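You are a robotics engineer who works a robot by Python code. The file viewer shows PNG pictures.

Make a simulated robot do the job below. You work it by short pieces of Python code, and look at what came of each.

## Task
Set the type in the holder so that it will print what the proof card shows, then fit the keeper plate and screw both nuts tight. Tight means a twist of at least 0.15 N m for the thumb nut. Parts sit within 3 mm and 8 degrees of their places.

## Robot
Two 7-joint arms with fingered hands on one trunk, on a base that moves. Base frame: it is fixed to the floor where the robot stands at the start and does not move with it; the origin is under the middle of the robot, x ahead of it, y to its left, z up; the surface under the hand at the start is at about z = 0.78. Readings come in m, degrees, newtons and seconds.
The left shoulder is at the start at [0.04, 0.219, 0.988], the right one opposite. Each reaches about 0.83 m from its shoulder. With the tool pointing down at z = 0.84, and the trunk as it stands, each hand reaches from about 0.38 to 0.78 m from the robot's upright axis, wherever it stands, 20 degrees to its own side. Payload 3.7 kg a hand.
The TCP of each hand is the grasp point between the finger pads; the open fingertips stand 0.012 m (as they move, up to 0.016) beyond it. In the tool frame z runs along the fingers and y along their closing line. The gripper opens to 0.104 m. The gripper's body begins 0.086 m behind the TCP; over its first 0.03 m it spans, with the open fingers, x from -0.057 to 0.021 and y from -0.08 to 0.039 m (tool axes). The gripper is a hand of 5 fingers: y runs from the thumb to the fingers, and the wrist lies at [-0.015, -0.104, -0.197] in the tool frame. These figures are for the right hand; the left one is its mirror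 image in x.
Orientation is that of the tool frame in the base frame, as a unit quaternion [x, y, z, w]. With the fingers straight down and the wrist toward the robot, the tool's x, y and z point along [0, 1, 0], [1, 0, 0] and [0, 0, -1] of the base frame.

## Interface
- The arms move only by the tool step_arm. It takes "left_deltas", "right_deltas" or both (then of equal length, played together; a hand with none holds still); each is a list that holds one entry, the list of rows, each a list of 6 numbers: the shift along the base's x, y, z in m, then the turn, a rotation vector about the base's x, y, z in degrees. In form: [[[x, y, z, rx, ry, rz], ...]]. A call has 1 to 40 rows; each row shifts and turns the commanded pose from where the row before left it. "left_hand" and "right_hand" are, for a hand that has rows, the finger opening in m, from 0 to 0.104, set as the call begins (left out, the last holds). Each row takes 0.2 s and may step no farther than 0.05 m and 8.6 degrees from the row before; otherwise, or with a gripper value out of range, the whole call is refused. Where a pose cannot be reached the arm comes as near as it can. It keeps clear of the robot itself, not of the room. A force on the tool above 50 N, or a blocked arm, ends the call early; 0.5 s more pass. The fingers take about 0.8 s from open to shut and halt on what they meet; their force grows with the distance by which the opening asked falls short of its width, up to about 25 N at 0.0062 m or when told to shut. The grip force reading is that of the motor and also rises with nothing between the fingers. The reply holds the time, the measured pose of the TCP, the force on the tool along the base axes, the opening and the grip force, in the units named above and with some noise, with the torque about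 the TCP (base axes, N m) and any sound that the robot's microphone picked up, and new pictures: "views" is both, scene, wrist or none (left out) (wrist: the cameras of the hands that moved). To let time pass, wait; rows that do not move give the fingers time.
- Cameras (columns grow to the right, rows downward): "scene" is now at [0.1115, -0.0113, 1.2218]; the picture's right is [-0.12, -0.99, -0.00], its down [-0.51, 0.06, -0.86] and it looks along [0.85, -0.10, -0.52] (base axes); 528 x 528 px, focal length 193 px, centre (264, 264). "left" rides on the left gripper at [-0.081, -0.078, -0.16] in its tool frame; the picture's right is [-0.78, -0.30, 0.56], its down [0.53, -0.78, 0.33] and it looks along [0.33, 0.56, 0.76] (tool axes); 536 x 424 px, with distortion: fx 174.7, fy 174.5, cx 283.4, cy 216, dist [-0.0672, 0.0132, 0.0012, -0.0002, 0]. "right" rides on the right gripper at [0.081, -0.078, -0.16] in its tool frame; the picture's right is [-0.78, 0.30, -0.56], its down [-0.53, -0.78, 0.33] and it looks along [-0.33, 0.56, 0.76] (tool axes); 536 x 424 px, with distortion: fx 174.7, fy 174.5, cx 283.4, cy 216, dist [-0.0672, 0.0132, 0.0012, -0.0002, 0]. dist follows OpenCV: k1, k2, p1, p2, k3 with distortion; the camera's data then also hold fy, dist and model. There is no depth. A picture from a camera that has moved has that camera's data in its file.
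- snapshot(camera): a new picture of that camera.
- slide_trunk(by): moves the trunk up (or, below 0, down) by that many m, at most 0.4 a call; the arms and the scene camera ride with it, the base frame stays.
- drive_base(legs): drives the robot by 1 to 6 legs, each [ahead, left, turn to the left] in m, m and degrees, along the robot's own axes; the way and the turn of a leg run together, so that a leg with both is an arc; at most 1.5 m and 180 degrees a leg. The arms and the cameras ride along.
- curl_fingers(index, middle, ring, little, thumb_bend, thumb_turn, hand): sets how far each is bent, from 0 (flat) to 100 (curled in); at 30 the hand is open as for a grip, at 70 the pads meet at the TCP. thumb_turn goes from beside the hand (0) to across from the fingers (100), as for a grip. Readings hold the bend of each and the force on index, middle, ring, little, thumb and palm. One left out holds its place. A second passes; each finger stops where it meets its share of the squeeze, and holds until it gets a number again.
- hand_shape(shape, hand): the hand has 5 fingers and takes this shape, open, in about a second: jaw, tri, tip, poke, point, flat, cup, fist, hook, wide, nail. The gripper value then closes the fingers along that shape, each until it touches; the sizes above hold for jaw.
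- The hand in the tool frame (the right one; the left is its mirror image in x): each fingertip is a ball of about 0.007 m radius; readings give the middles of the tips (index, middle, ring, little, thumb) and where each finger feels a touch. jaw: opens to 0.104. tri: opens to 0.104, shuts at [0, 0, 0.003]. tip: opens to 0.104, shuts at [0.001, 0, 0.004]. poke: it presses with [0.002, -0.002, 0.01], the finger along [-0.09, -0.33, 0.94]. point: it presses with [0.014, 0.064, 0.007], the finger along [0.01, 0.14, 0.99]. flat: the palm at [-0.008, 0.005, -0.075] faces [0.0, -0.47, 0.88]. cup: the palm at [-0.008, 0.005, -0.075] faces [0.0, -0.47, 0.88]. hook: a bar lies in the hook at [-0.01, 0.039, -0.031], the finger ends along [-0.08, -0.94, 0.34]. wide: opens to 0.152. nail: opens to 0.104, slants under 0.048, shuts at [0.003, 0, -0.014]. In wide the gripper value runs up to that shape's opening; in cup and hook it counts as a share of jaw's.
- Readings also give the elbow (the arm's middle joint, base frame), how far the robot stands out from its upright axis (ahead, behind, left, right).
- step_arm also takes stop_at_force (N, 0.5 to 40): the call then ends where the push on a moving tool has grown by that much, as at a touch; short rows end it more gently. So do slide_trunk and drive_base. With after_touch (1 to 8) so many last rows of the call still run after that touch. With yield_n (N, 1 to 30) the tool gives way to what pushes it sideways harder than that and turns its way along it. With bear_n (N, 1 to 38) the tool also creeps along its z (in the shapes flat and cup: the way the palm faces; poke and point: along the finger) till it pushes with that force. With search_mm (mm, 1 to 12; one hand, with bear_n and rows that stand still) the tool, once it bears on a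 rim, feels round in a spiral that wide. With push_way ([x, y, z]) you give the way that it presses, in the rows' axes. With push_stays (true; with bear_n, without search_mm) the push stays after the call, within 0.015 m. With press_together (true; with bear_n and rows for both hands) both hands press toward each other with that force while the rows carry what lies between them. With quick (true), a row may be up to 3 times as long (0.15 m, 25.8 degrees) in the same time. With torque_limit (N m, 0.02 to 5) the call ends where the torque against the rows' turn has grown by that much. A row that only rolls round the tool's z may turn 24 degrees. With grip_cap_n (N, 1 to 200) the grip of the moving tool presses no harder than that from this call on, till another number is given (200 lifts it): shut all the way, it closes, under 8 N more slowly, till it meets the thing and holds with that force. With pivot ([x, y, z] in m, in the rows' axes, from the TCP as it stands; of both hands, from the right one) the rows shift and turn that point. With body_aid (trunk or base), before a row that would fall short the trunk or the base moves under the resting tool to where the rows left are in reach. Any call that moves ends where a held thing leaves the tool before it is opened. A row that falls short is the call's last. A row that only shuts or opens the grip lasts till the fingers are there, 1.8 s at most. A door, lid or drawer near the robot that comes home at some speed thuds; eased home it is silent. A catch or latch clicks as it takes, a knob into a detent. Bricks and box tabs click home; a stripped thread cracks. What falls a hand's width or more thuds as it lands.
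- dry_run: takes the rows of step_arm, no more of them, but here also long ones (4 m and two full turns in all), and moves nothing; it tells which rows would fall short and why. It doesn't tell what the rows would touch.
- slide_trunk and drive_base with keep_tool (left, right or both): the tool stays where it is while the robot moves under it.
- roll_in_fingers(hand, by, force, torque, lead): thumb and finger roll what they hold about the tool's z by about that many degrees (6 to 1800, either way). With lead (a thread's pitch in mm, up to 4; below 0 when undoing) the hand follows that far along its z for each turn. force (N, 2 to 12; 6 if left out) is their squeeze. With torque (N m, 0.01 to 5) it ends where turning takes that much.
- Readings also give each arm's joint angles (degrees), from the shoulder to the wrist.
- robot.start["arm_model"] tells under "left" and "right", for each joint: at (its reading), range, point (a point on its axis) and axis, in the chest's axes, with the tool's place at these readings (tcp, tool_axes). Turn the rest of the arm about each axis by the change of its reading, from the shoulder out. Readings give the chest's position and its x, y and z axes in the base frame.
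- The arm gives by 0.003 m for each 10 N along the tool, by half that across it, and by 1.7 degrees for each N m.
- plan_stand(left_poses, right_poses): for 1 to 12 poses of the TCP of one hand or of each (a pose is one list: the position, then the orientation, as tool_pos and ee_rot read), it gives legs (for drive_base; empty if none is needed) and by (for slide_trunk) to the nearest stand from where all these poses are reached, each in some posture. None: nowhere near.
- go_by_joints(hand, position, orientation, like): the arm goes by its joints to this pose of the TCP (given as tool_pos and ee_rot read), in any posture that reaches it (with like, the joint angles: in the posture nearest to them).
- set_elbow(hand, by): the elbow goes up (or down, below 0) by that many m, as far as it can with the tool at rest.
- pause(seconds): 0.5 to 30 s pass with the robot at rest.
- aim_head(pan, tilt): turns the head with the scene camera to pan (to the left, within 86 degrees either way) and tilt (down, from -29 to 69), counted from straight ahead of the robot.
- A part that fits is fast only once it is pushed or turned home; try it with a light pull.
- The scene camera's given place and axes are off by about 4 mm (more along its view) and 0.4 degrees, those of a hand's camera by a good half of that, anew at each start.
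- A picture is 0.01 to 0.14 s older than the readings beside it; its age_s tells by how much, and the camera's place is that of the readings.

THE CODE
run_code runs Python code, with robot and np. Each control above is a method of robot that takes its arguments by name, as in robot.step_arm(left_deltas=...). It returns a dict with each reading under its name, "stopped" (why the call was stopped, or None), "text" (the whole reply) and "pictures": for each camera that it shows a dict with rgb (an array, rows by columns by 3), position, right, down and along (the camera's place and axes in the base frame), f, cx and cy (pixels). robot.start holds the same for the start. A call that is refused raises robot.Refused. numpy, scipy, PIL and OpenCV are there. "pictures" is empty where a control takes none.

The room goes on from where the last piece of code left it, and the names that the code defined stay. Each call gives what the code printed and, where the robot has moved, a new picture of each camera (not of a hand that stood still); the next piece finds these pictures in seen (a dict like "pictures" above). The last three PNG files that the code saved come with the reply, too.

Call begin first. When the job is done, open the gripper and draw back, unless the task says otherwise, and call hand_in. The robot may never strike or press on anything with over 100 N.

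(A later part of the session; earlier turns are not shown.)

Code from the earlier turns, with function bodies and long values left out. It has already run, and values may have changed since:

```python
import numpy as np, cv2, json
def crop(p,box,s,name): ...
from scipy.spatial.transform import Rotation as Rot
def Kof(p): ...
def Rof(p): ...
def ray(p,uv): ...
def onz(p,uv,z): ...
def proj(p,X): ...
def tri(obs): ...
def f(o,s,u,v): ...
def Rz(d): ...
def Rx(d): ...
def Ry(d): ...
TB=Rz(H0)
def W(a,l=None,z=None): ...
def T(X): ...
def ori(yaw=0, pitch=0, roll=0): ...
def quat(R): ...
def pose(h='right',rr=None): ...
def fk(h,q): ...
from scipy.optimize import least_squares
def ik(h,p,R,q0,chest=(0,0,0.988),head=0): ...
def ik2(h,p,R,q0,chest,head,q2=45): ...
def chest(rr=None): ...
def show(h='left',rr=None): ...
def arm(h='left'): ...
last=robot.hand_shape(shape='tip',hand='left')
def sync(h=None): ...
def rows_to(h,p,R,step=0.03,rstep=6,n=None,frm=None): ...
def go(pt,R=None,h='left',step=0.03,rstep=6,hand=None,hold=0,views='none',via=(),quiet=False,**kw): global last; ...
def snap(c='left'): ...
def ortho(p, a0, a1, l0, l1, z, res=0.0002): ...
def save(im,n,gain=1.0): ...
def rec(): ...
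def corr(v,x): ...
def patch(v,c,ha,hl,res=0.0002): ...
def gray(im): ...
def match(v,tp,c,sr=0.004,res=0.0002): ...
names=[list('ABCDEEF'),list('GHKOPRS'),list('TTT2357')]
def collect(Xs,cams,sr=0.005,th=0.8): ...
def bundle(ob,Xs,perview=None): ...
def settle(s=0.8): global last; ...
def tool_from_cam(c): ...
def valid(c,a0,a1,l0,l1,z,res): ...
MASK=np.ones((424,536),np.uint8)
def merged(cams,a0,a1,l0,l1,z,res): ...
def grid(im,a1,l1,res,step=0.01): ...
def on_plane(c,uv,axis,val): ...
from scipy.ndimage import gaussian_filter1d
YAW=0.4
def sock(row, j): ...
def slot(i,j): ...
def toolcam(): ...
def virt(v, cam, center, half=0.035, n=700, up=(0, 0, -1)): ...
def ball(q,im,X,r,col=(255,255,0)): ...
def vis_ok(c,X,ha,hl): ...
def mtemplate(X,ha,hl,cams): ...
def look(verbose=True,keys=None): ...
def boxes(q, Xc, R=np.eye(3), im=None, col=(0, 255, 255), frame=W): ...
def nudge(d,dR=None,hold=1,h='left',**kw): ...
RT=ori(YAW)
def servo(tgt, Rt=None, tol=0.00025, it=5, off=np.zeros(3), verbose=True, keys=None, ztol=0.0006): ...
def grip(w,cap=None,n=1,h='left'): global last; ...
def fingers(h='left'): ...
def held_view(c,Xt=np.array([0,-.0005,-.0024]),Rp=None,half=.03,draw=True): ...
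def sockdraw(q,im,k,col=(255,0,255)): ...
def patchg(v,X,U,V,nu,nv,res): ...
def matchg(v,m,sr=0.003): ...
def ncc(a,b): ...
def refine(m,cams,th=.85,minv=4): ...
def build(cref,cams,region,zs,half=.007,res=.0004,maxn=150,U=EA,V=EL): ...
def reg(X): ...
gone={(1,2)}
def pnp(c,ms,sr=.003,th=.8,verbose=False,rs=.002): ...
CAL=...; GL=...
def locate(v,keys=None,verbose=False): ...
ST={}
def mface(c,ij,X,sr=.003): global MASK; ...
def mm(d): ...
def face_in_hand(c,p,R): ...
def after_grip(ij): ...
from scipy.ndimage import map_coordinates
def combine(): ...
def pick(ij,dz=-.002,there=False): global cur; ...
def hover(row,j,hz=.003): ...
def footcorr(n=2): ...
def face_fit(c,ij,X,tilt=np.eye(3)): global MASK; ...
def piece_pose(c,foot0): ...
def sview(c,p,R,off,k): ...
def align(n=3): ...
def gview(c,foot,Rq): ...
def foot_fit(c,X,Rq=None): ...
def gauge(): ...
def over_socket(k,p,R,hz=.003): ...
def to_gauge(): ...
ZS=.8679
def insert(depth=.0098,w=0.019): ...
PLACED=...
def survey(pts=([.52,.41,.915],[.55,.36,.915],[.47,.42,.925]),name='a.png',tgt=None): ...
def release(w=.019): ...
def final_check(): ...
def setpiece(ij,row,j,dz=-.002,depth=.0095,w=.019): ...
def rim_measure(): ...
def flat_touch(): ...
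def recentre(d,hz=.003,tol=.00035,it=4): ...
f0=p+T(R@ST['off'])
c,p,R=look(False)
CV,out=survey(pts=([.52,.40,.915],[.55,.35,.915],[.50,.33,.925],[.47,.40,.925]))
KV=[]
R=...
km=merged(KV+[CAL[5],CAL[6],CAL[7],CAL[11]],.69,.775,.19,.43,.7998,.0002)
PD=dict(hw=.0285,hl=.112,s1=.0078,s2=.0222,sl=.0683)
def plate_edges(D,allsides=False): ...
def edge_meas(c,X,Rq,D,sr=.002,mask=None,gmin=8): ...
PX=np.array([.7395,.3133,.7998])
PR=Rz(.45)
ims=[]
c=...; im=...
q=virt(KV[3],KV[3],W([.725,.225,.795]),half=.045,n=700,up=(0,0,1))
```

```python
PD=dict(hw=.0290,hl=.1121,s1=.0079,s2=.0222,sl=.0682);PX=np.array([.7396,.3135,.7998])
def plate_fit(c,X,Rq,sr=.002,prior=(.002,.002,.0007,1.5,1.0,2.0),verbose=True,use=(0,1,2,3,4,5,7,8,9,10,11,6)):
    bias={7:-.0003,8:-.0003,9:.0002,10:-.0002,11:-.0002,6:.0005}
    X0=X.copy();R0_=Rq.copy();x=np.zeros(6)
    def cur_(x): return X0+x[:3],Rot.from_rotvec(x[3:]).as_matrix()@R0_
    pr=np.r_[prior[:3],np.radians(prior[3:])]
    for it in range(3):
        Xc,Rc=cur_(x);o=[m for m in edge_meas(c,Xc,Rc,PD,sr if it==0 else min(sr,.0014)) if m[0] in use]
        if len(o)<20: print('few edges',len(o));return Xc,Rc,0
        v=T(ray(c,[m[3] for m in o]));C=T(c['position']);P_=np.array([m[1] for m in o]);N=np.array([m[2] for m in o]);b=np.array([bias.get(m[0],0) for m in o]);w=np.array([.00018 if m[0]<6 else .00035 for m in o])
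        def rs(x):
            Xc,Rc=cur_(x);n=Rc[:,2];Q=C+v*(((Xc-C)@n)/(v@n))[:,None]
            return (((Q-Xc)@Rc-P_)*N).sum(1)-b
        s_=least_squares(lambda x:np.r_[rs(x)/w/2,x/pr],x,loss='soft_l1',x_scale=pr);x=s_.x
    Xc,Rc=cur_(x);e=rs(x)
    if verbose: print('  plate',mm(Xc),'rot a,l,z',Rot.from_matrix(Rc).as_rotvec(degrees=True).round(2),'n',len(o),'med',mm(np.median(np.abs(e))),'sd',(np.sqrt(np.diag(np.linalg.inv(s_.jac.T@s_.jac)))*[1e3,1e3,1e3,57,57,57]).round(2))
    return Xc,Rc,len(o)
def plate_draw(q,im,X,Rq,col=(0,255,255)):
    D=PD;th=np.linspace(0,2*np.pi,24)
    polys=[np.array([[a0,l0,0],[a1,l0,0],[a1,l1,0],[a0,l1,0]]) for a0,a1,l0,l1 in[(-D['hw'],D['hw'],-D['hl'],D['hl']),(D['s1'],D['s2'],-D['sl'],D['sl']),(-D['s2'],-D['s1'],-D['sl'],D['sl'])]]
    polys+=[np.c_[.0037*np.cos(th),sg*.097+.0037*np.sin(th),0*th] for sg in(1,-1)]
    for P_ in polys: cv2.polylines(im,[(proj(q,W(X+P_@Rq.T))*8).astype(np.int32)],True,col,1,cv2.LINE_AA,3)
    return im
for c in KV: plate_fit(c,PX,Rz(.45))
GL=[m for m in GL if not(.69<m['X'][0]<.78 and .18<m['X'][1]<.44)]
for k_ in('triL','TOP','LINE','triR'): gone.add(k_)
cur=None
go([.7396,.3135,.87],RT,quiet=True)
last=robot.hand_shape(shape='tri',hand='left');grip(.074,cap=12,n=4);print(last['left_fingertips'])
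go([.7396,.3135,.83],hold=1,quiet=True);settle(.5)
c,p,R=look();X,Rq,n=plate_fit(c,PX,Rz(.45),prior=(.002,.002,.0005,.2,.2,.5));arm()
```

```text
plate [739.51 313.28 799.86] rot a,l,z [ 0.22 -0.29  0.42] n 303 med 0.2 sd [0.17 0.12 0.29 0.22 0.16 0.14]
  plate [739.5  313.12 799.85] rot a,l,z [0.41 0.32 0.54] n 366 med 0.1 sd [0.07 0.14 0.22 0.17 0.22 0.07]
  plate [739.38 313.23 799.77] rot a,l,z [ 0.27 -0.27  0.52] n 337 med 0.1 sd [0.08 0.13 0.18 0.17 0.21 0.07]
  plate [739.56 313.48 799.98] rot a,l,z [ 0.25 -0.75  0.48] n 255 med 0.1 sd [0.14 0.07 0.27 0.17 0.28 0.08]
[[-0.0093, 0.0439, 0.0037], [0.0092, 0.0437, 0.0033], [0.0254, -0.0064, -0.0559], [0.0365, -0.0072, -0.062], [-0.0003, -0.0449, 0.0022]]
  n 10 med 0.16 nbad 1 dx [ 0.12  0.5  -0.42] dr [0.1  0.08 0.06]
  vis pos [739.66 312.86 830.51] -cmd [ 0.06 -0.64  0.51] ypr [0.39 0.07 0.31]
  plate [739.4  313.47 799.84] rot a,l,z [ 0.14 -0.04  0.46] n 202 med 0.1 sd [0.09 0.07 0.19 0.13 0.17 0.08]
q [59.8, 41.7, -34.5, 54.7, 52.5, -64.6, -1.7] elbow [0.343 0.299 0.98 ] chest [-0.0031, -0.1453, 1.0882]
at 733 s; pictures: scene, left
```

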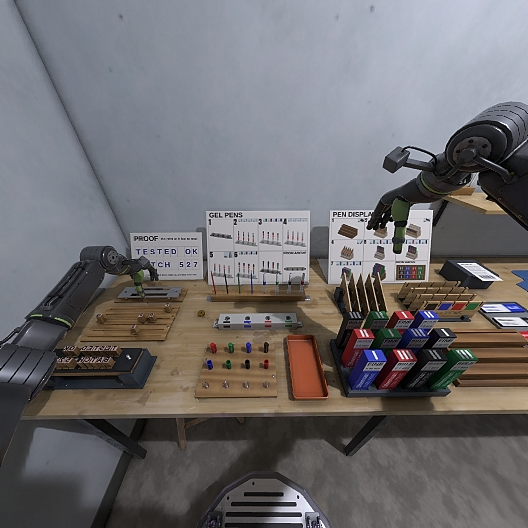

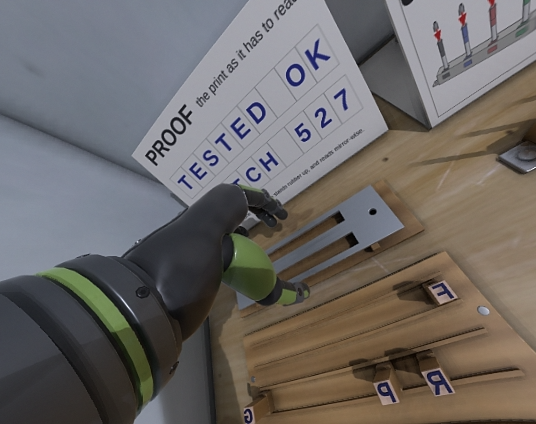

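```python
last=robot.set_elbow(hand='left',by=0.05);settle(.5);arm()
G=np.array([.7398,.3134,.8018])
c,p,R=look(False);e=G+[0,0,.028]-p;print(mm(e))
nudge(e,hold=0);nudge([0,0,-.028],step=.007,stop_at_force=3);print(last['stopped']);settle(.5)
c,p,R=servo(G,tol=.0006,it=2,ztol=.0005);X,Rq,n=plate_fit(c,PX,Rz(.45),prior=(.002,.002,.0005,.2,.2,.5));arm()
grip(.063,cap=6,n=3);grip(0.0,cap=6,n=1);fingers()
grip(0.0,cap=13,n=3);settle(.5);fingers();print(last['left_fingertips'],last['left_touch'])
c,p,R=look();X,Rq,n=plate_fit(c,PX,Rz(.45));cg=c
crop(c,(180,150,460,340),4,'a.png')
```

```text
q [70.9, 48.5, -64.2, 54.6, 70.5, -54.3, 4.5] elbow [0.337 0.323 1.024] chest [-0.003, -0.1461, 1.091]
[ 0.17  0.33 -0.83]
None
  servo 0 err [-0.03 -0.78  0.05] rot [-0.12  0.29 -0.04]
  servo 1 err [ 0.1   0.32 -0.06] rot [-0.09 -0.3  -0.03]
  plate [739.33 313.54 800.17] rot a,l,z [ 0.2  -0.09  0.54] n 176 med 0.1 sd [0.11 0.07 0.18 0.12 0.19 0.08]
q [68.3, 46.9, -63.9, 51.8, 70.5, -51.6, 3.1] elbow [0.343 0.316 1.017] chest [-0.003, -0.1461, 1.091]
  w 0.0537 g 5.6 ff [2.8, 2.7, 0.0, 0.1, 5.4, 0.1] tips [-0.0076, 0.0341, 0.0034] [-0.0001, -0.0345, 0.0035] F [-0.3  0.2  0.4] {'left_touch': [[-0.0081, 0.0288, 0.0032], [0.0088, 0.0291, 0.003], None, None, [-0.0003, -0.029, 0.003]]}
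  w 0.0206 g 12.4 ff [5.0, 0.7, 3.7, 0.0, 2.6, 0.1] tips [-0.0077, 0.0119, 0.0018] [-0.0014, -0.0071, -0.0005] F [-1.1  0.5  4. ] {'left_touch': [[-0.0098, 0.0244, -0.0459], [0.0104, 0.0065, 0.0004], [0.0268, 0.0258, -0.0422], None, [-0.0023, -0.0017, 0.003]]}
[[-0.0077, 0.0119, 0.0018], [0.0093, 0.0124, 0.0019], [0.0253, -0.0045, -0.0668], [0.0365, -0.0061, -0.0698], [-0.0014, -0.0071, -0.0005]] [[-0.0098, 0.0244, -0.0459], [0.0104, 0.0065, 0.0004], [0.0268, 0.0258, -0.0422], None, [-0.0023, -0.0017, 0.003]]
  n 7 med 0.22 nbad 1 dx [ 0.6   0.34 -0.55] dr [0.04 0.26 0.01]
  vis pos [739.75 312.92 804.35] -cmd [ 0.01 -0.13  3.13] ypr [ 0.53  0.12 -0.28]
few edges 15
at 742 s; pictures: scene, left, a.png
```

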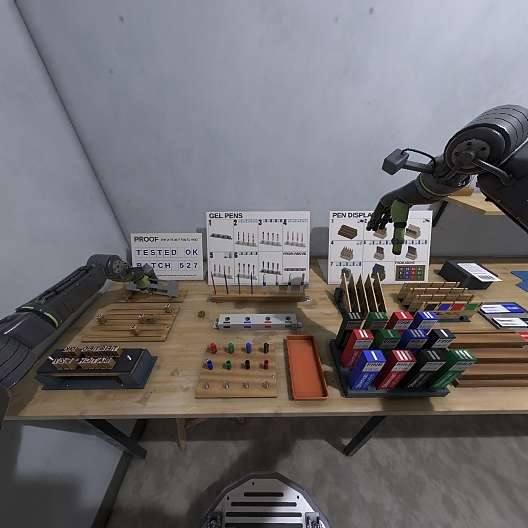

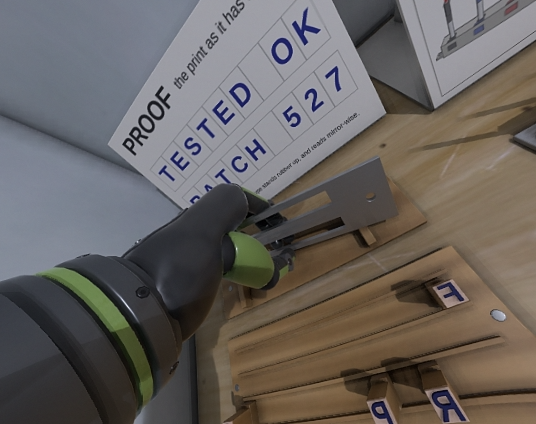

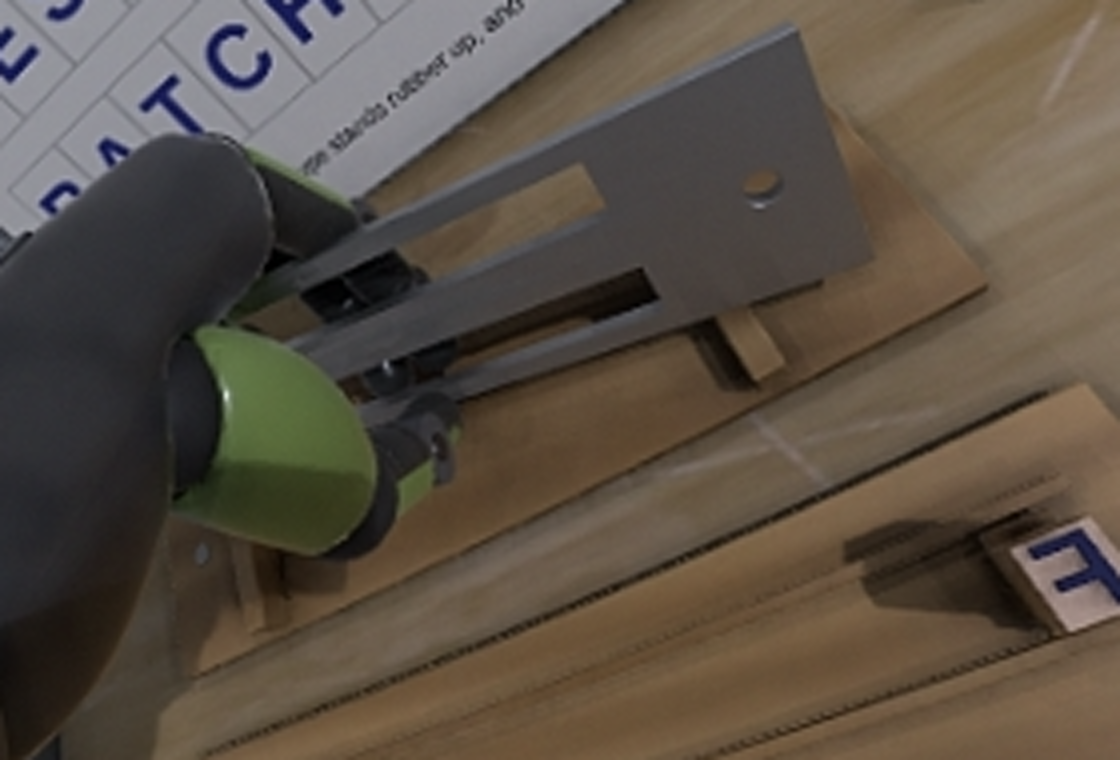

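```python
grip(.027,cap=4,n=4);settle(.6);fingers();print(last['left_fingertips'],last['left_touch'])
c,p,R=look()
crop(c,(180,150,460,340),4,'a.png')
crop(snap('scene'),(100,255,210,320),8,'b.png')
```

```text
w 0.0254 g 0.0 ff [2.2, 0.0, 2.3, 0.0, 0.2, 0.0] tips [-0.0077, 0.0155, 0.0014] [0.0001, -0.0117, -0.0002] F [1.2 0.  3. ] {'left_touch': [[-0.0087, 0.0263, -0.0471], None, [0.0281, 0.0211, -0.0301], None, None]}
[[-0.0077, 0.0155, 0.0014], [0.0092, 0.0147, 0.0015], [0.0254, -0.0049, -0.0667], [0.0365, -0.0061, -0.0698], [0.0001, -0.0117, -0.0002]] [[-0.0087, 0.0263, -0.0471], None, [0.0281, 0.0211, -0.0301], None, None]
  n 7 med 0.38 nbad 2 dx [-0.25 -0.24  0.34] dr [0.02 0.1  0.04]
  vis pos [739.67 312.81 802.51] -cmd [-0.07 -0.24  1.28] ypr [ 0.47  0.17 -0.28]
at 744 s; pictures: scene, left, a.png, b.png
```

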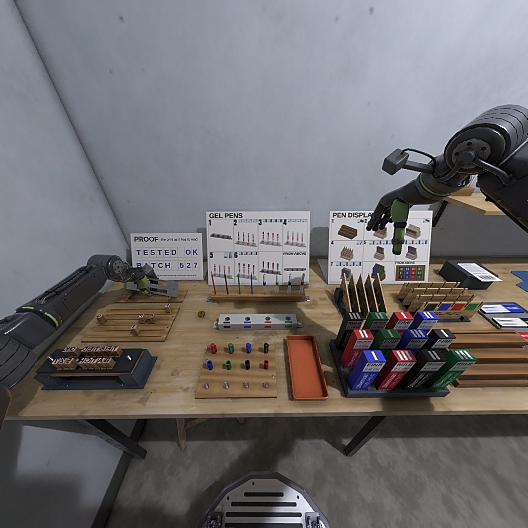

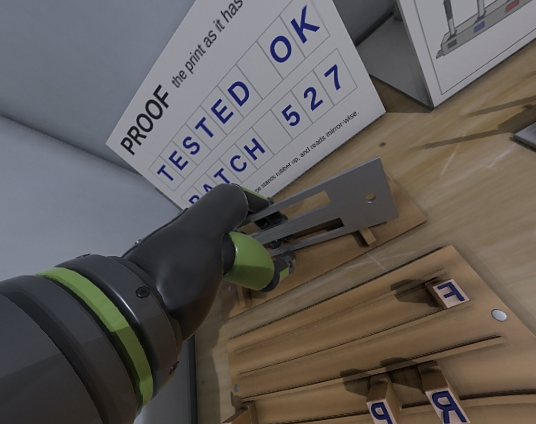

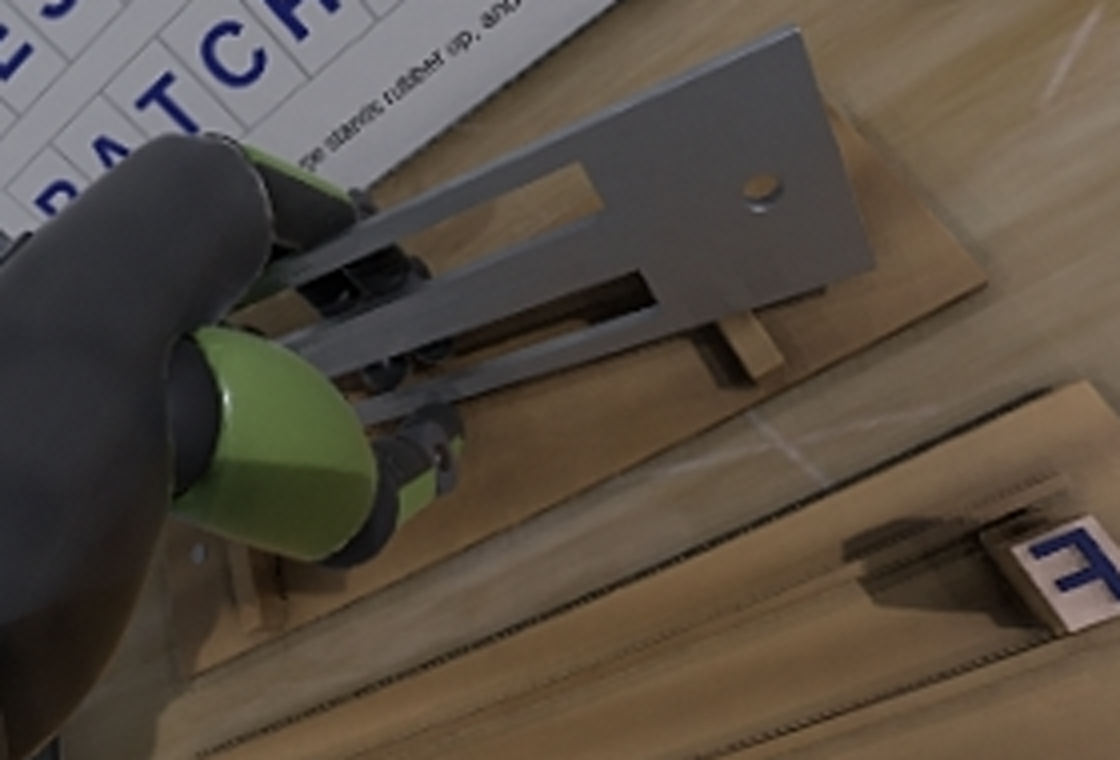

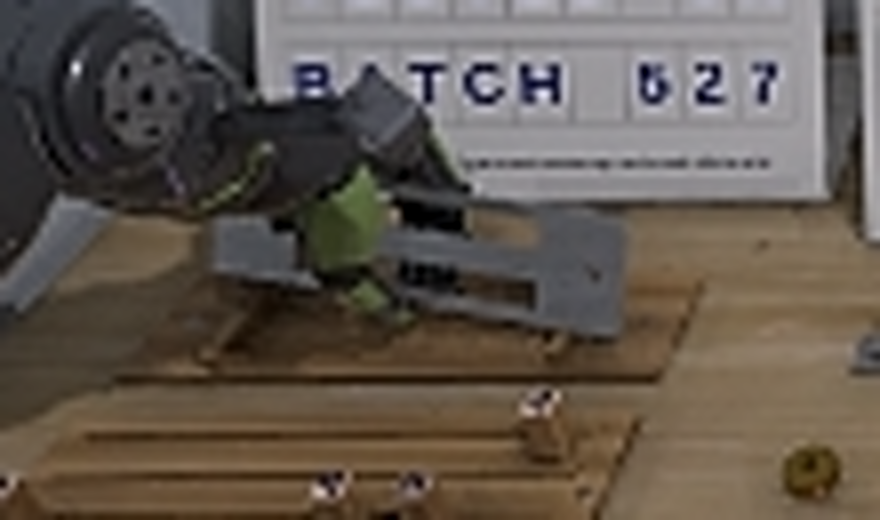

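```python
sv=snap('scene');o=(180,150);o2=(100,255);D=PD
M3=np.array([[D['hw'],-D['hl'],0],[-D['hw'],-D['hl'],0],[0,-.097,0],[D['s2'],-D['sl'],0],[D['s1'],-D['sl'],0],[-D['s1'],-D['sl'],0],[-D['s2'],-D['sl'],0]])
U1=np.array([f(o,4,*u) for u in[(800,30),(875,268),(762,190),(583,160),(604,208),(639,268),(657,303)]])
M4=np.array([[D['hw'],-D['hl'],0],[-D['hw'],-D['hl'],0],[-D['hw'],D['hl'],0]]);U2=np.array([f(o2,8,*u) for u in[(627,222),(617,338),(212,268)]])
def rs(x):
    Rq=Rot.from_rotvec(x[3:]).as_matrix()
    return np.r_[(proj(c,W(x[:3]+M3@Rq.T))-U1).ravel()/.4,(proj(sv,W(x[:3]+M4@Rq.T))-U2).ravel()/1.5]
s_=least_squares(rs,[.75,.313,.825,0,-1,0]);Rq=Rot.from_rotvec(s_.x[3:]).as_matrix();X=s_.x[:3];print(s_.fun.round(1));print(mm(X));print(Rq)
for nm,P_ in[('far R',[D['hw'],-D['hl'],0]),('near R',[-D['hw'],-D['hl'],0]),('near L',[-D['hw'],D['hl'],0]),('far L',[D['hw'],D['hl'],0]),('near mid',[-D['hw'],0,0]),('far mid',[D['hw'],0,0]),('near rib',[-D['hw'],-.079,0])]:
    Y=X+Rq@P_;print(nm,mm(Y),'tool',mm(R.T@W(Y-p)))
for nm,t in[('index touch',last['left_touch'][0]),('ring touch',last['left_touch'][2])]+list(zip('imrlt',last['left_fingertips'])):
    print(nm,'in plate frame',mm(Rq.T@(p+T(R@np.array(t))-X)))
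print(last['left_bend'])
```

```text
[ 0.8  0.1 -0.8 -0.2 -0.7 -0.1 -2.3 -1.   2.6  1.8 -1.5 -2.9  1.8  2.2 -0.1  0.5  0.3  0.8  1.   0.1]
[754.94 309.37 822.24]
[[ 0.4425  0.2457 -0.8624]
 [-0.1122  0.9693  0.2186]
 [ 0.8897 -0.      0.4565]]
far R [740.23 197.45 848.04] tool [-115.23   -0.62  -45.87]
near R [714.56 203.96 796.43] tool [-108.66  -25.98    5.88]
near L [769.66 421.28 796.43] tool [108.2   30.91   6.24]
far L [795.32 414.78 848.04] tool [101.64  56.26 -45.5 ]
near mid [742.11 312.62 796.43] tool [-0.23  2.46  6.06]
far mid [767.78 306.11 848.04] tool [ -6.8   27.82 -45.69]
near rib [722.7  236.04 796.43] tool [-76.65 -17.58   5.93]
index touch in plate frame [29.81 -2.23  1.52]
ring touch in plate frame [ 8.2  32.07  6.68]
i in plate frame [-18.3   -3.92 -10.84]
m in plate frame [-20.65  12.22  -6.36]
r in plate frame [29.8  22.8  45.03]
l in plate frame [30.78 33.23 49.99]
t in plate frame [-29.64  -3.28  15.12]
[67.0, 66.0, 100.0, 100.0, 62.0, 100.0]
at 744 s; pictures: none, as the robot has not moved
```

```python
sync('left')
nudge([0,0,.003],step=.001);settle(.6);fingers()
grip(.034,cap=4,n=3);settle(.6);fingers();print(last['left_fingertips'])
c,p,R=look()
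def pics(c):
    a=cv2.resize(np.ascontiguousarray(c['rgb'][140:340,190:460]),None,fx=3,fy=3,interpolation=cv2.INTER_CUBIC)
    b=cv2.resize(np.ascontiguousarray(snap('scene')['rgb'][250:325,105:195]),None,fx=8,fy=8,interpolation=cv2.INTER_CUBIC)
    save(np.hstack([a,b]),'a.png',1.3)
pics(c)
```

```text
w 0.0247 g 0.1 ff [0.2, 0.0, 0.1, 0.0, 0.1, 0.0] tips [-0.008, 0.014, 0.0014] [0.0001, -0.0117, -0.0002] F [ 0.3 -0.7  0.3] {}
  w 0.0357 g 0.1 ff [0.2, 0.1, 0.0, 0.0, 0.4, 0.0] tips [-0.0087, 0.0243, 0.0044] [-0.0005, -0.0253, 0.0031] F [-0.   0.2 -0.1] {'left_touch': [None, None, None, None, [-0.0013, -0.021, 0.0088]]}
[[-0.0087, 0.0243, 0.0044], [0.0087, 0.023, 0.0034], [0.0253, -0.006, -0.0564], [0.037, -0.008, -0.0618], [-0.0005, -0.0253, 0.0031]]
  n 7 med 0.29 nbad 2 dx [-0.09  0.12 -0.22] dr [0.06 0.04 0.09]
  vis pos [739.51 312.91 804.88] -cmd [-0.43  0.66 -1.02] ypr [ 0.42  0.09 -0.32]
at 748 s; pictures: scene, left, a.png
```

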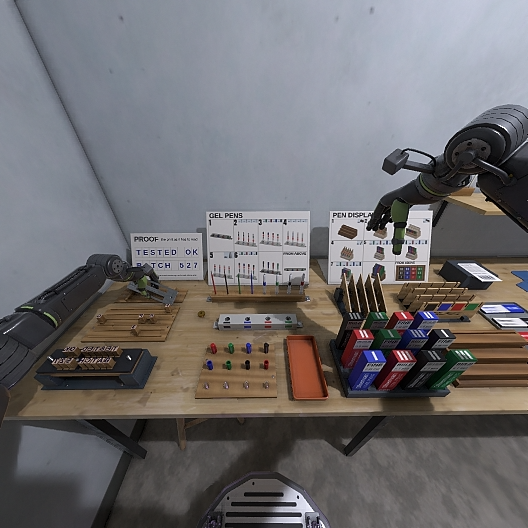

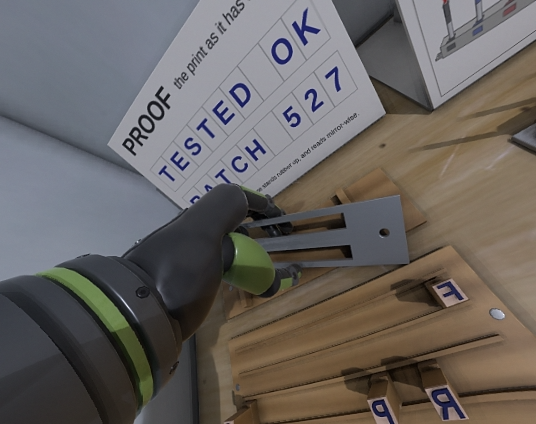

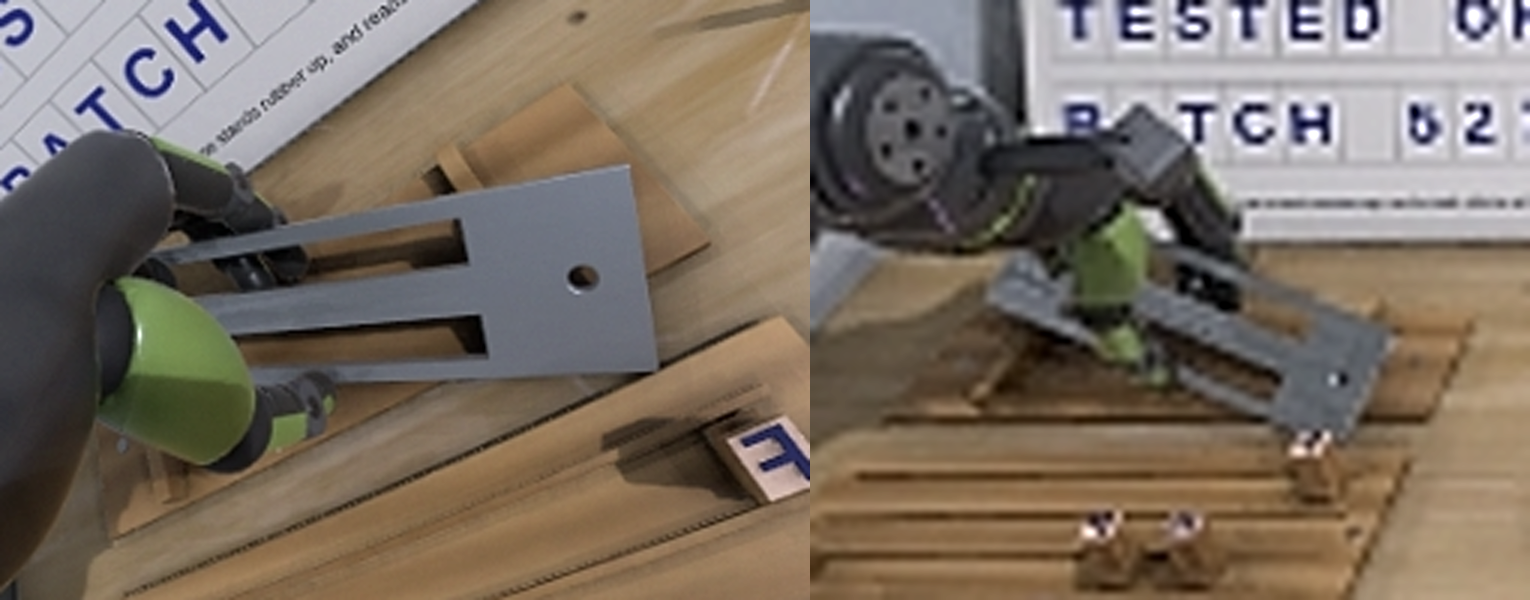

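```python
sv=snap('scene');o=(190,140);o2=(105,250)
U1=np.array([f(o,3,*u) for u in[(630,166),(658,371),(584,276),(461,218),(468,264),(482,314),(489,354)]])
U2=np.array([f(o2,8,u-810,v) for u,v in[(1396,340),(1328,438),(985,298)]])
s_=least_squares(rs,[.745,.313,.81,0,-.5,-.3]);Rq=Rot.from_rotvec(s_.x[3:]).as_matrix();X=s_.x[:3];print(s_.fun.round(1));print(mm(X))
X,Rq,n=plate_fit(c,X,Rq,prior=(.003,.003,.003,3,3,3))
def report(X,Rq):
    print('yaw,pitch,roll',Rot.from_matrix(Rq).as_euler('ZXY',degrees=True).round(1))
    for nm,P_ in[('far R',[D['hw'],-D['hl'],0]),('near R',[-D['hw'],-D['hl'],0]),('near L',[-D['hw'],D['hl'],0]),('far L',[D['hw'],D['hl'],0]),('near mid',[-D['hw'],0,0]),('far mid',[D['hw'],0,0])]:
        Y=X+Rq@P_;print(nm,mm(Y),'tool',mm(R.T@W(Y-p)))
    for nm,t in list(zip('imrlt',last['left_fingertips'])):
        print(nm,'in plate frame',mm(Rq.T@(p+T(R@np.array(t))-X)))
report(X,Rq)
# ribs
for nm,uv in[('R far end',f(o,3,447,147)),('L near end',f(o,3,172,497))]: print(nm,[mm(T(onz(c,[uv],z)[0])) for z in(.797,.793)])
q=virt(c,c,W([.735,.27,.80]),half=.075,n=900,up=TB[:,0]*.5+[0,0,1]);save(plate_draw(q,np.clip(q['rgb']*1.4,0,255).astype(np.uint8),X,Rq),'a.png')
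```

```text
[ 0.4 -0.9  0.1 -0.7 -1.2  1.9 -0.4 -0.1  1.9 -0.1 -1.2 -1.   0.1  1.   0.2 -0.1  1.   1.7  0.5  0.8]
[745.51 309.72 809.32]
  plate [742.88 310.43 814.43] rot a,l,z [ -1.41 -35.88 -22.89] n 154 med 0.29 sd [0.33 0.08 0.94 0.48 0.67 0.21]
yaw,pitch,roll [-21.9   5.6 -35.3]
far R [722.64 196.57 820.23] tool [-116.19  -17.81  -15.44]
near R [679.91 217.24 786.89] tool [-95.26 -60.19  18.17]
near L [763.12 424.29 808.63] tool [111.21  24.4   -3.73]
far L [805.84 403.62 841.97] tool [ 90.28  66.79 -37.34]
near mid [721.52 320.77 797.76] tool [  7.97 -17.89   7.22]
far mid [764.24 300.1  831.1 ] tool [-12.96  24.49 -26.39]
i in plate frame [  9.48   0.84 -24.17]
m in plate frame [  2.83  16.47 -20.06]
r in plate frame [10.31 26.66 47.26]
l in plate frame [ 7.75 37.21 54.49]
t in plate frame [-28.97 -10.19   6.3 ]
R far end [array([771.47, 232.09, 797.  ]), array([774.05, 232.13, 793.  ])]
L near end [array([704.51, 387.79, 797.  ]), array([705.46, 391.6 , 793.  ])]
at 748 s; pictures: a.png
```

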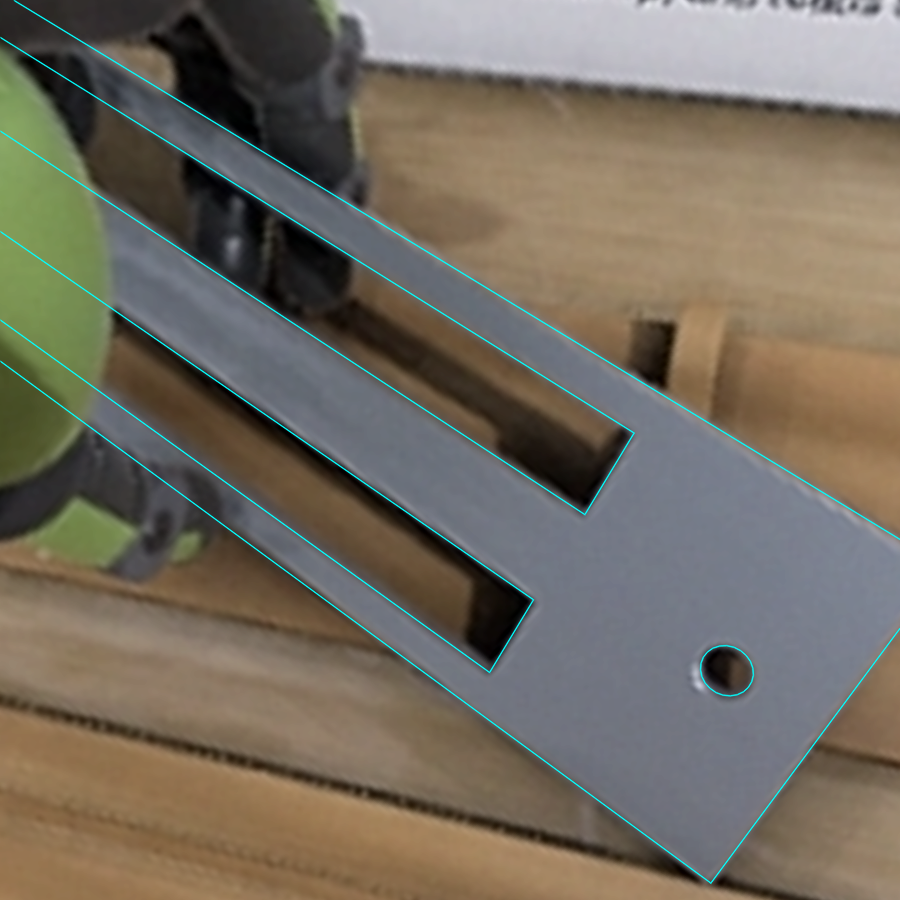

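```python
print(last['left_bend'])
for b in(50,44):
    last=robot.curl_fingers(index=b,middle=b,hand='left');fingers();print(last['left_fingertips'][1],last['left_bend'])
settle(.5);c,p,R=look();pics(c)
```

```text
[56.0, 57.0, 95.0, 96.0, 57.0, 100.0]
  w 0.0436 g 0.4 ff [0.0, 0.1, 0.1, 0.0, 1.0, 0.0] tips [-0.0062, 0.0331, 0.0028] [-0.0005, -0.0253, 0.0031] F [-0.8  1.3  0.8] {'left_touch': [None, None, None, None, [-0.001, -0.0223, 0.0088]]}
[0.0105, 0.0321, 0.0042] [50.0, 51.0, 95.0, 96.0, 56.0, 100.0]
  w 0.0513 g 0.8 ff [0.0, 0.1, 0.0, 0.1, 1.5, 0.0] tips [-0.0058, 0.0403, 0.0047] [0.0008, -0.0262, 0.002] F [-0.7  0.3  1.2] {'left_touch': [None, None, None, None, [-0.0018, -0.0222, 0.0081]]}
[0.0103, 0.0404, 0.0041] [44.0, 44.0, 95.0, 96.0, 54.0, 100.0]
  n 7 med 0.34 nbad 3 dx [-0.15  0.15 -0.28] dr [0.04 0.02 0.11]
  vis pos [739.34 312.86 805.29] -cmd [-0.6   0.61 -0.61] ypr [ 0.44  0.07 -0.32]
at 751 s; pictures: scene, left, a.png
```

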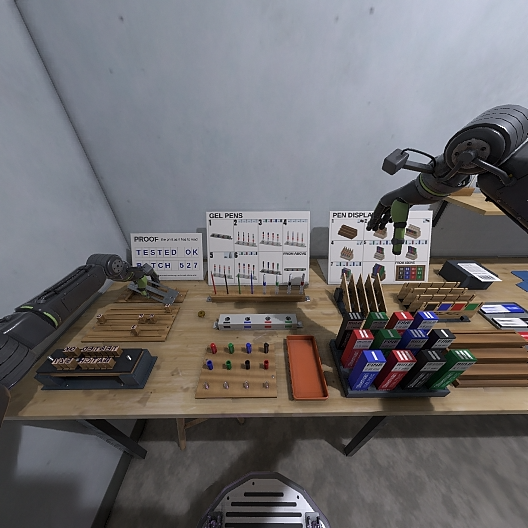

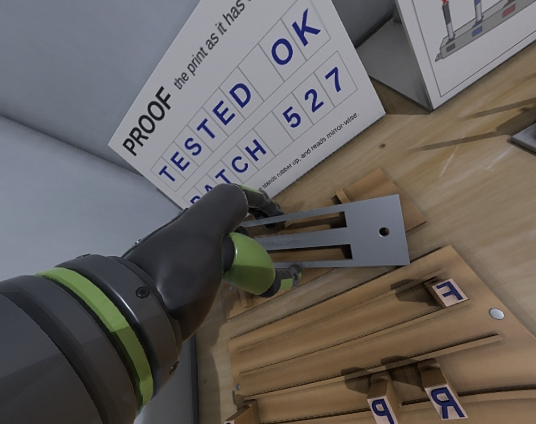

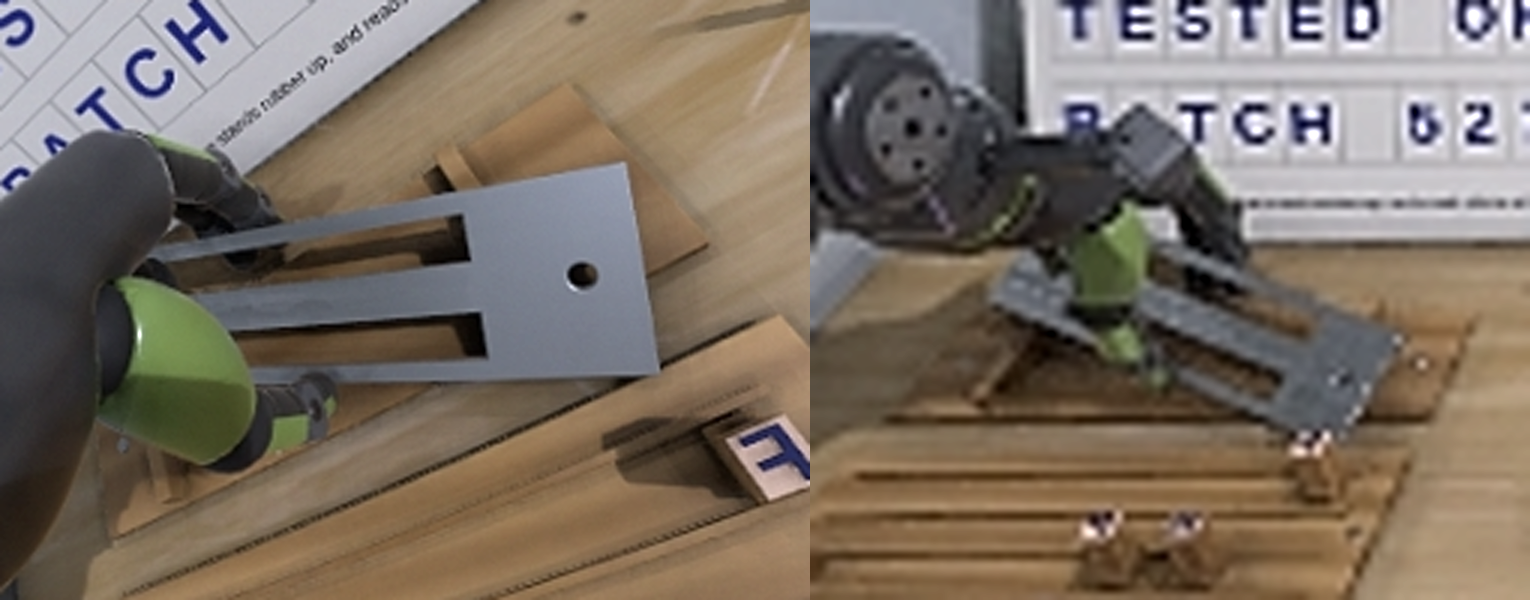

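```python
last=robot.curl_fingers(index=31,middle=31,hand='left');fingers()
for i in range(3):
    nudge([0,0,.003],step=.0008);settle(.5);fingers()
c,p,R=look();pics(c)
```

```text
w 0.049 g 0.3 ff [0.0, 0.0, 0.0, 0.0, 1.5, 0.0] tips [-0.0054, 0.0376, 0.0049] [0.0008, -0.0262, 0.002] F [-0.3  0.6  0.6] {'left_touch': [None, None, None, None, [-0.0008, -0.0219, 0.0083]]}
  w 0.0502 g 0.5 ff [0.4, 0.0, 0.1, 0.0, 0.5, 0.0] tips [-0.0055, 0.0396, 0.0046] [0.0008, -0.0262, 0.002] F [-0.4  0.4  0.3] {'left_touch': [[-0.0048, 0.0373, -0.0088], None, None, None, [-0.0019, -0.022, 0.0083]]}
  w 0.0493 g 0.1 ff [0.6, 0.1, 0.0, 0.1, 0.5, 0.0] tips [-0.0059, 0.0381, 0.0045] [-0.0014, -0.0255, 0.0024] F [-0.  -0.6 -0.7] {'left_touch': [[-0.0047, 0.0352, -0.0025], None, None, None, [-0.0038, -0.0267, 0.0116]]}
  w 0.0493 g 1.2 ff [0.0, 0.0, 0.0, 0.0, 1.1, 0.0] tips [-0.0057, 0.0394, 0.0049] [-0.001, -0.0249, 0.0031] F [1.3 0.4 1.5] {'left_touch': [None, None, None, None, [-0.005, -0.0281, 0.0126]]}
  n 8 med 0.17 nbad 2 dx [ 0.19  0.93 -0.4 ] dr [0.05 0.04 0.07]
  vis pos [739.99 313.37 811.43] -cmd [-1.27  1.39 -0.67] ypr [ 0.4   0.08 -0.3 ]
at 757 s; pictures: scene, left, a.png
```

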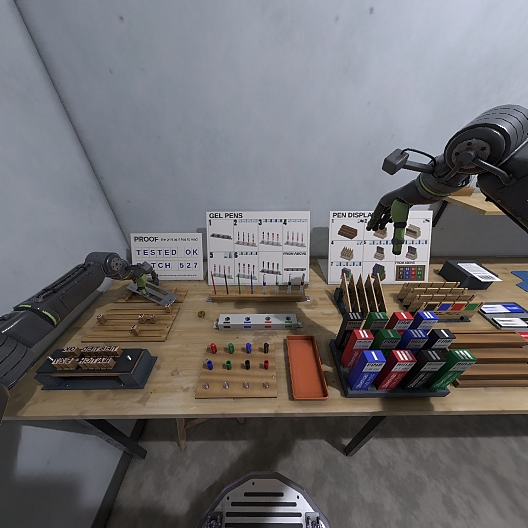

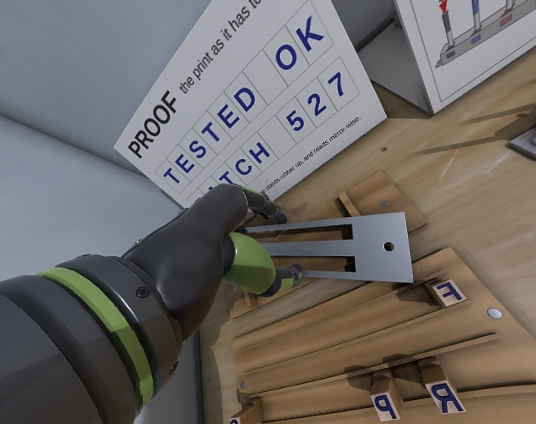

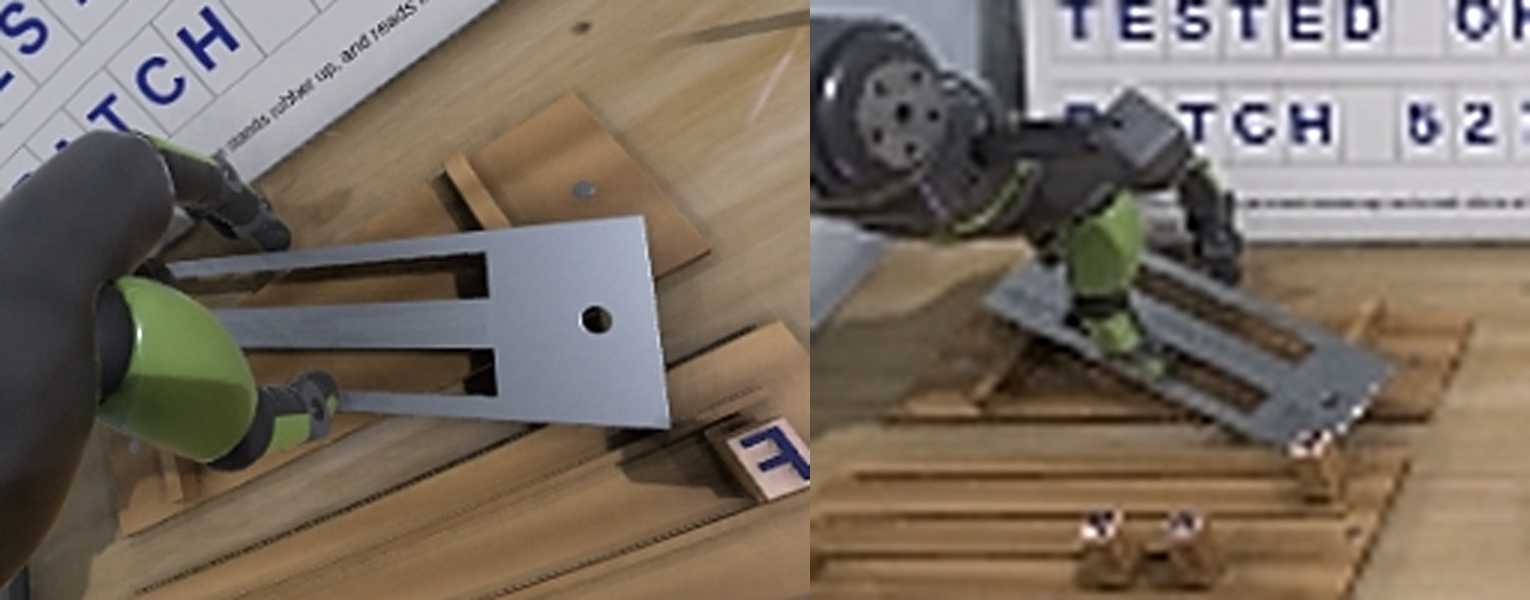

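```python
sv=snap('scene')
U1=np.array([f(o,3,*u) for u in[(641,215),(670,429),(597,319),(486,252),(489,298),(494,349),(497,396)]])
U2=np.array([f(o2,8,u-810,v) for u,v in[(1395,368),(1305,460),(980,302)]])
s_=least_squares(rs,[.735,.313,.80,0,-.1,-.4]);Rq=Rot.from_rotvec(s_.x[3:]).as_matrix();X=s_.x[:3];print(s_.fun.round(1));print(mm(X))
X,Rq,n=plate_fit(c,X,Rq,prior=(.003,.003,.003,3,3,3));report(X,Rq);print(last['left_bend'],last['left_fingertips'],last['left_shape'])
im=grid(ortho(c,.64,.84,.17,.45,.798,.00028)*1.3,.84,.45,.00028);save(im,'a.png')
```

```text
[ 0.8 -0.1  0.6 -0.5 -1.4  0.6 -0.1  0.4  0.5 -0.6 -0.4 -0.3 -0.1  0.4  0.6  0.5  0.4  0.9 -0.3  0.4]
[741.02 311.28 802.22]
  plate [740.82 311.26 803.05] rot a,l,z [ -0.57 -14.2  -26.31] n 172 med 0.11 sd [0.2  0.08 0.65 0.7  1.   0.17]
yaw,pitch,roll [-26.1   2.6 -13.8]
far R [716.66 198.03 804.81] tool [-115.19  -24.1     6.58]
near R [666.38 223.4  790.95] tool [-89.49 -74.13  20.73]
near L [764.98 424.48 801.3 ] tool [110.92  25.82  10.15]
far L [815.27 399.12 815.16] tool [85.22 75.85 -4.  ]
near mid [715.68 323.94 796.13] tool [ 10.72 -24.16  15.44]
far mid [765.96 298.57 809.98] tool [-14.98  25.88   1.29]
i in plate frame [35.67 14.16 -6.1 ]
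m in plate frame [43.72 37.36 -8.64]
r in plate frame [-2.27 24.52 66.24]
l in plate frame [-7.86 34.34 72.74]
t in plate frame [-21.44 -10.22  11.33]
[45.0, 31.0, 95.0, 96.0, 51.0, 100.0] [[-0.0057, 0.0394, 0.0049], [0.0113, 0.0573, 0.0043], [0.0253, -0.006, -0.0564], [0.037, -0.008, -0.0618], [-0.001, -0.0249, 0.0031]] fingers
at 757 s; pictures: a.png
```

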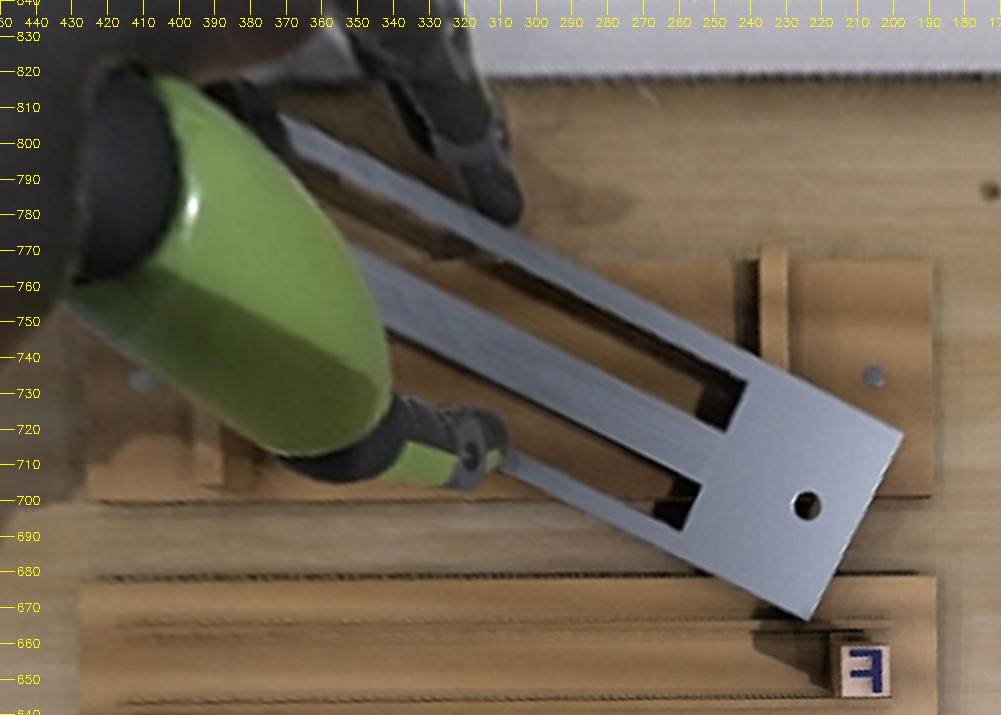

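```python
last=robot.curl_fingers(index=30,hand='left');fingers();print(last['left_bend'])
if last['left_bend'][0]>36:
    nudge([.004,0,0],step=.001);fingers()
nudge([0,0,.008],step=.001);settle(.5);fingers()
nudge([0,0,.022],step=.004);settle(.5);fingers()
c,p,R=look();X,Rq,n=plate_fit(c,np.array([.741,.311,.7998]),Rz(-26),sr=.003,prior=(.003,.003,.001,1,1,3));report(X,Rq)
im=grid(ortho(c,.64,.84,.17,.45,.7998,.00028)*1.3,.84,.45,.00028);save(im,'a.png')
```

```text
w 0.0554 g 0.4 ff [0.0, 0.0, 0.0, 0.0, 1.1, 0.0] tips [-0.0062, 0.0456, 0.0046] [-0.001, -0.0249, 0.0031] F [-0.2 -0.5  1.9] {'left_touch': [None, None, None, None, [-0.0057, -0.0281, 0.0126]]}
[40.0, 31.0, 95.0, 96.0, 51.0, 100.0]
  w 0.0614 g 0.8 ff [0.1, 0.0, 0.0, 0.0, 1.5, 0.1] tips [-0.0071, 0.0497, 0.0046] [-0.0011, -0.0256, 0.0035] F [-0.3 -0.6  1.2] {'left_touch': [None, None, None, None, [-0.004, -0.0289, 0.0125]]}
  w 0.0685 g 0.0 ff [0.0, 0.0, 0.0, 0.0, 0.1, 0.0] tips [-0.0066, 0.0572, 0.0025] [-0.0008, -0.0242, 0.0029] F [ 0.4 -0.6  1.1] {}
  w 0.0685 g 0.1 ff [0.0, 0.0, 0.0, 0.0, 0.0, 0.0] tips [-0.0066, 0.0572, 0.0025] [-0.0008, -0.0242, 0.0029] F [-0.9  0.2  0. ] {}
  n 9 med 0.28 nbad 2 dx [ 0.49  0.32 -0.14] dr [ 0.01 -0.    0.02]
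  vis pos [744.06 313.37 841.18] -cmd [-1.2   1.39 -0.92] ypr [ 0.38  0.06 -0.2 ]
  plate [742.21 310.91 799.77] rot a,l,z [  0.2   -0.39 -26.49] n 208 med 0.2 sd [0.11 0.08 0.56 0.52 0.62 0.11]
yaw,pitch,roll [-26.5   0.3  -0.3]
far R [718.17 197.65 799.39] tool [-115.6   -26.51   41.76]
near R [666.26 223.52 799.06] tool [-89.39 -78.25  42.3 ]
near L [766.25 424.18 800.15] tool [110.62  23.06  41.08]
far L [818.16 398.31 800.48] tool [84.41 74.79 40.54]
near mid [716.25 323.85 799.6 ] tool [ 10.61 -27.6   41.69]
far mid [768.16 297.98 799.94] tool [-15.6   24.14  41.15]
i in plate frame [54.79 23.17 38.28]
m in plate frame [46.77 39.18 36.47]
r in plate frame [-15.46  23.39  97.84]
l in plate frame [-22.48  32.96 103.26]
t in plate frame [-20.45  -8.44  38.76]
at 765 s; pictures: scene, left, a.png
```

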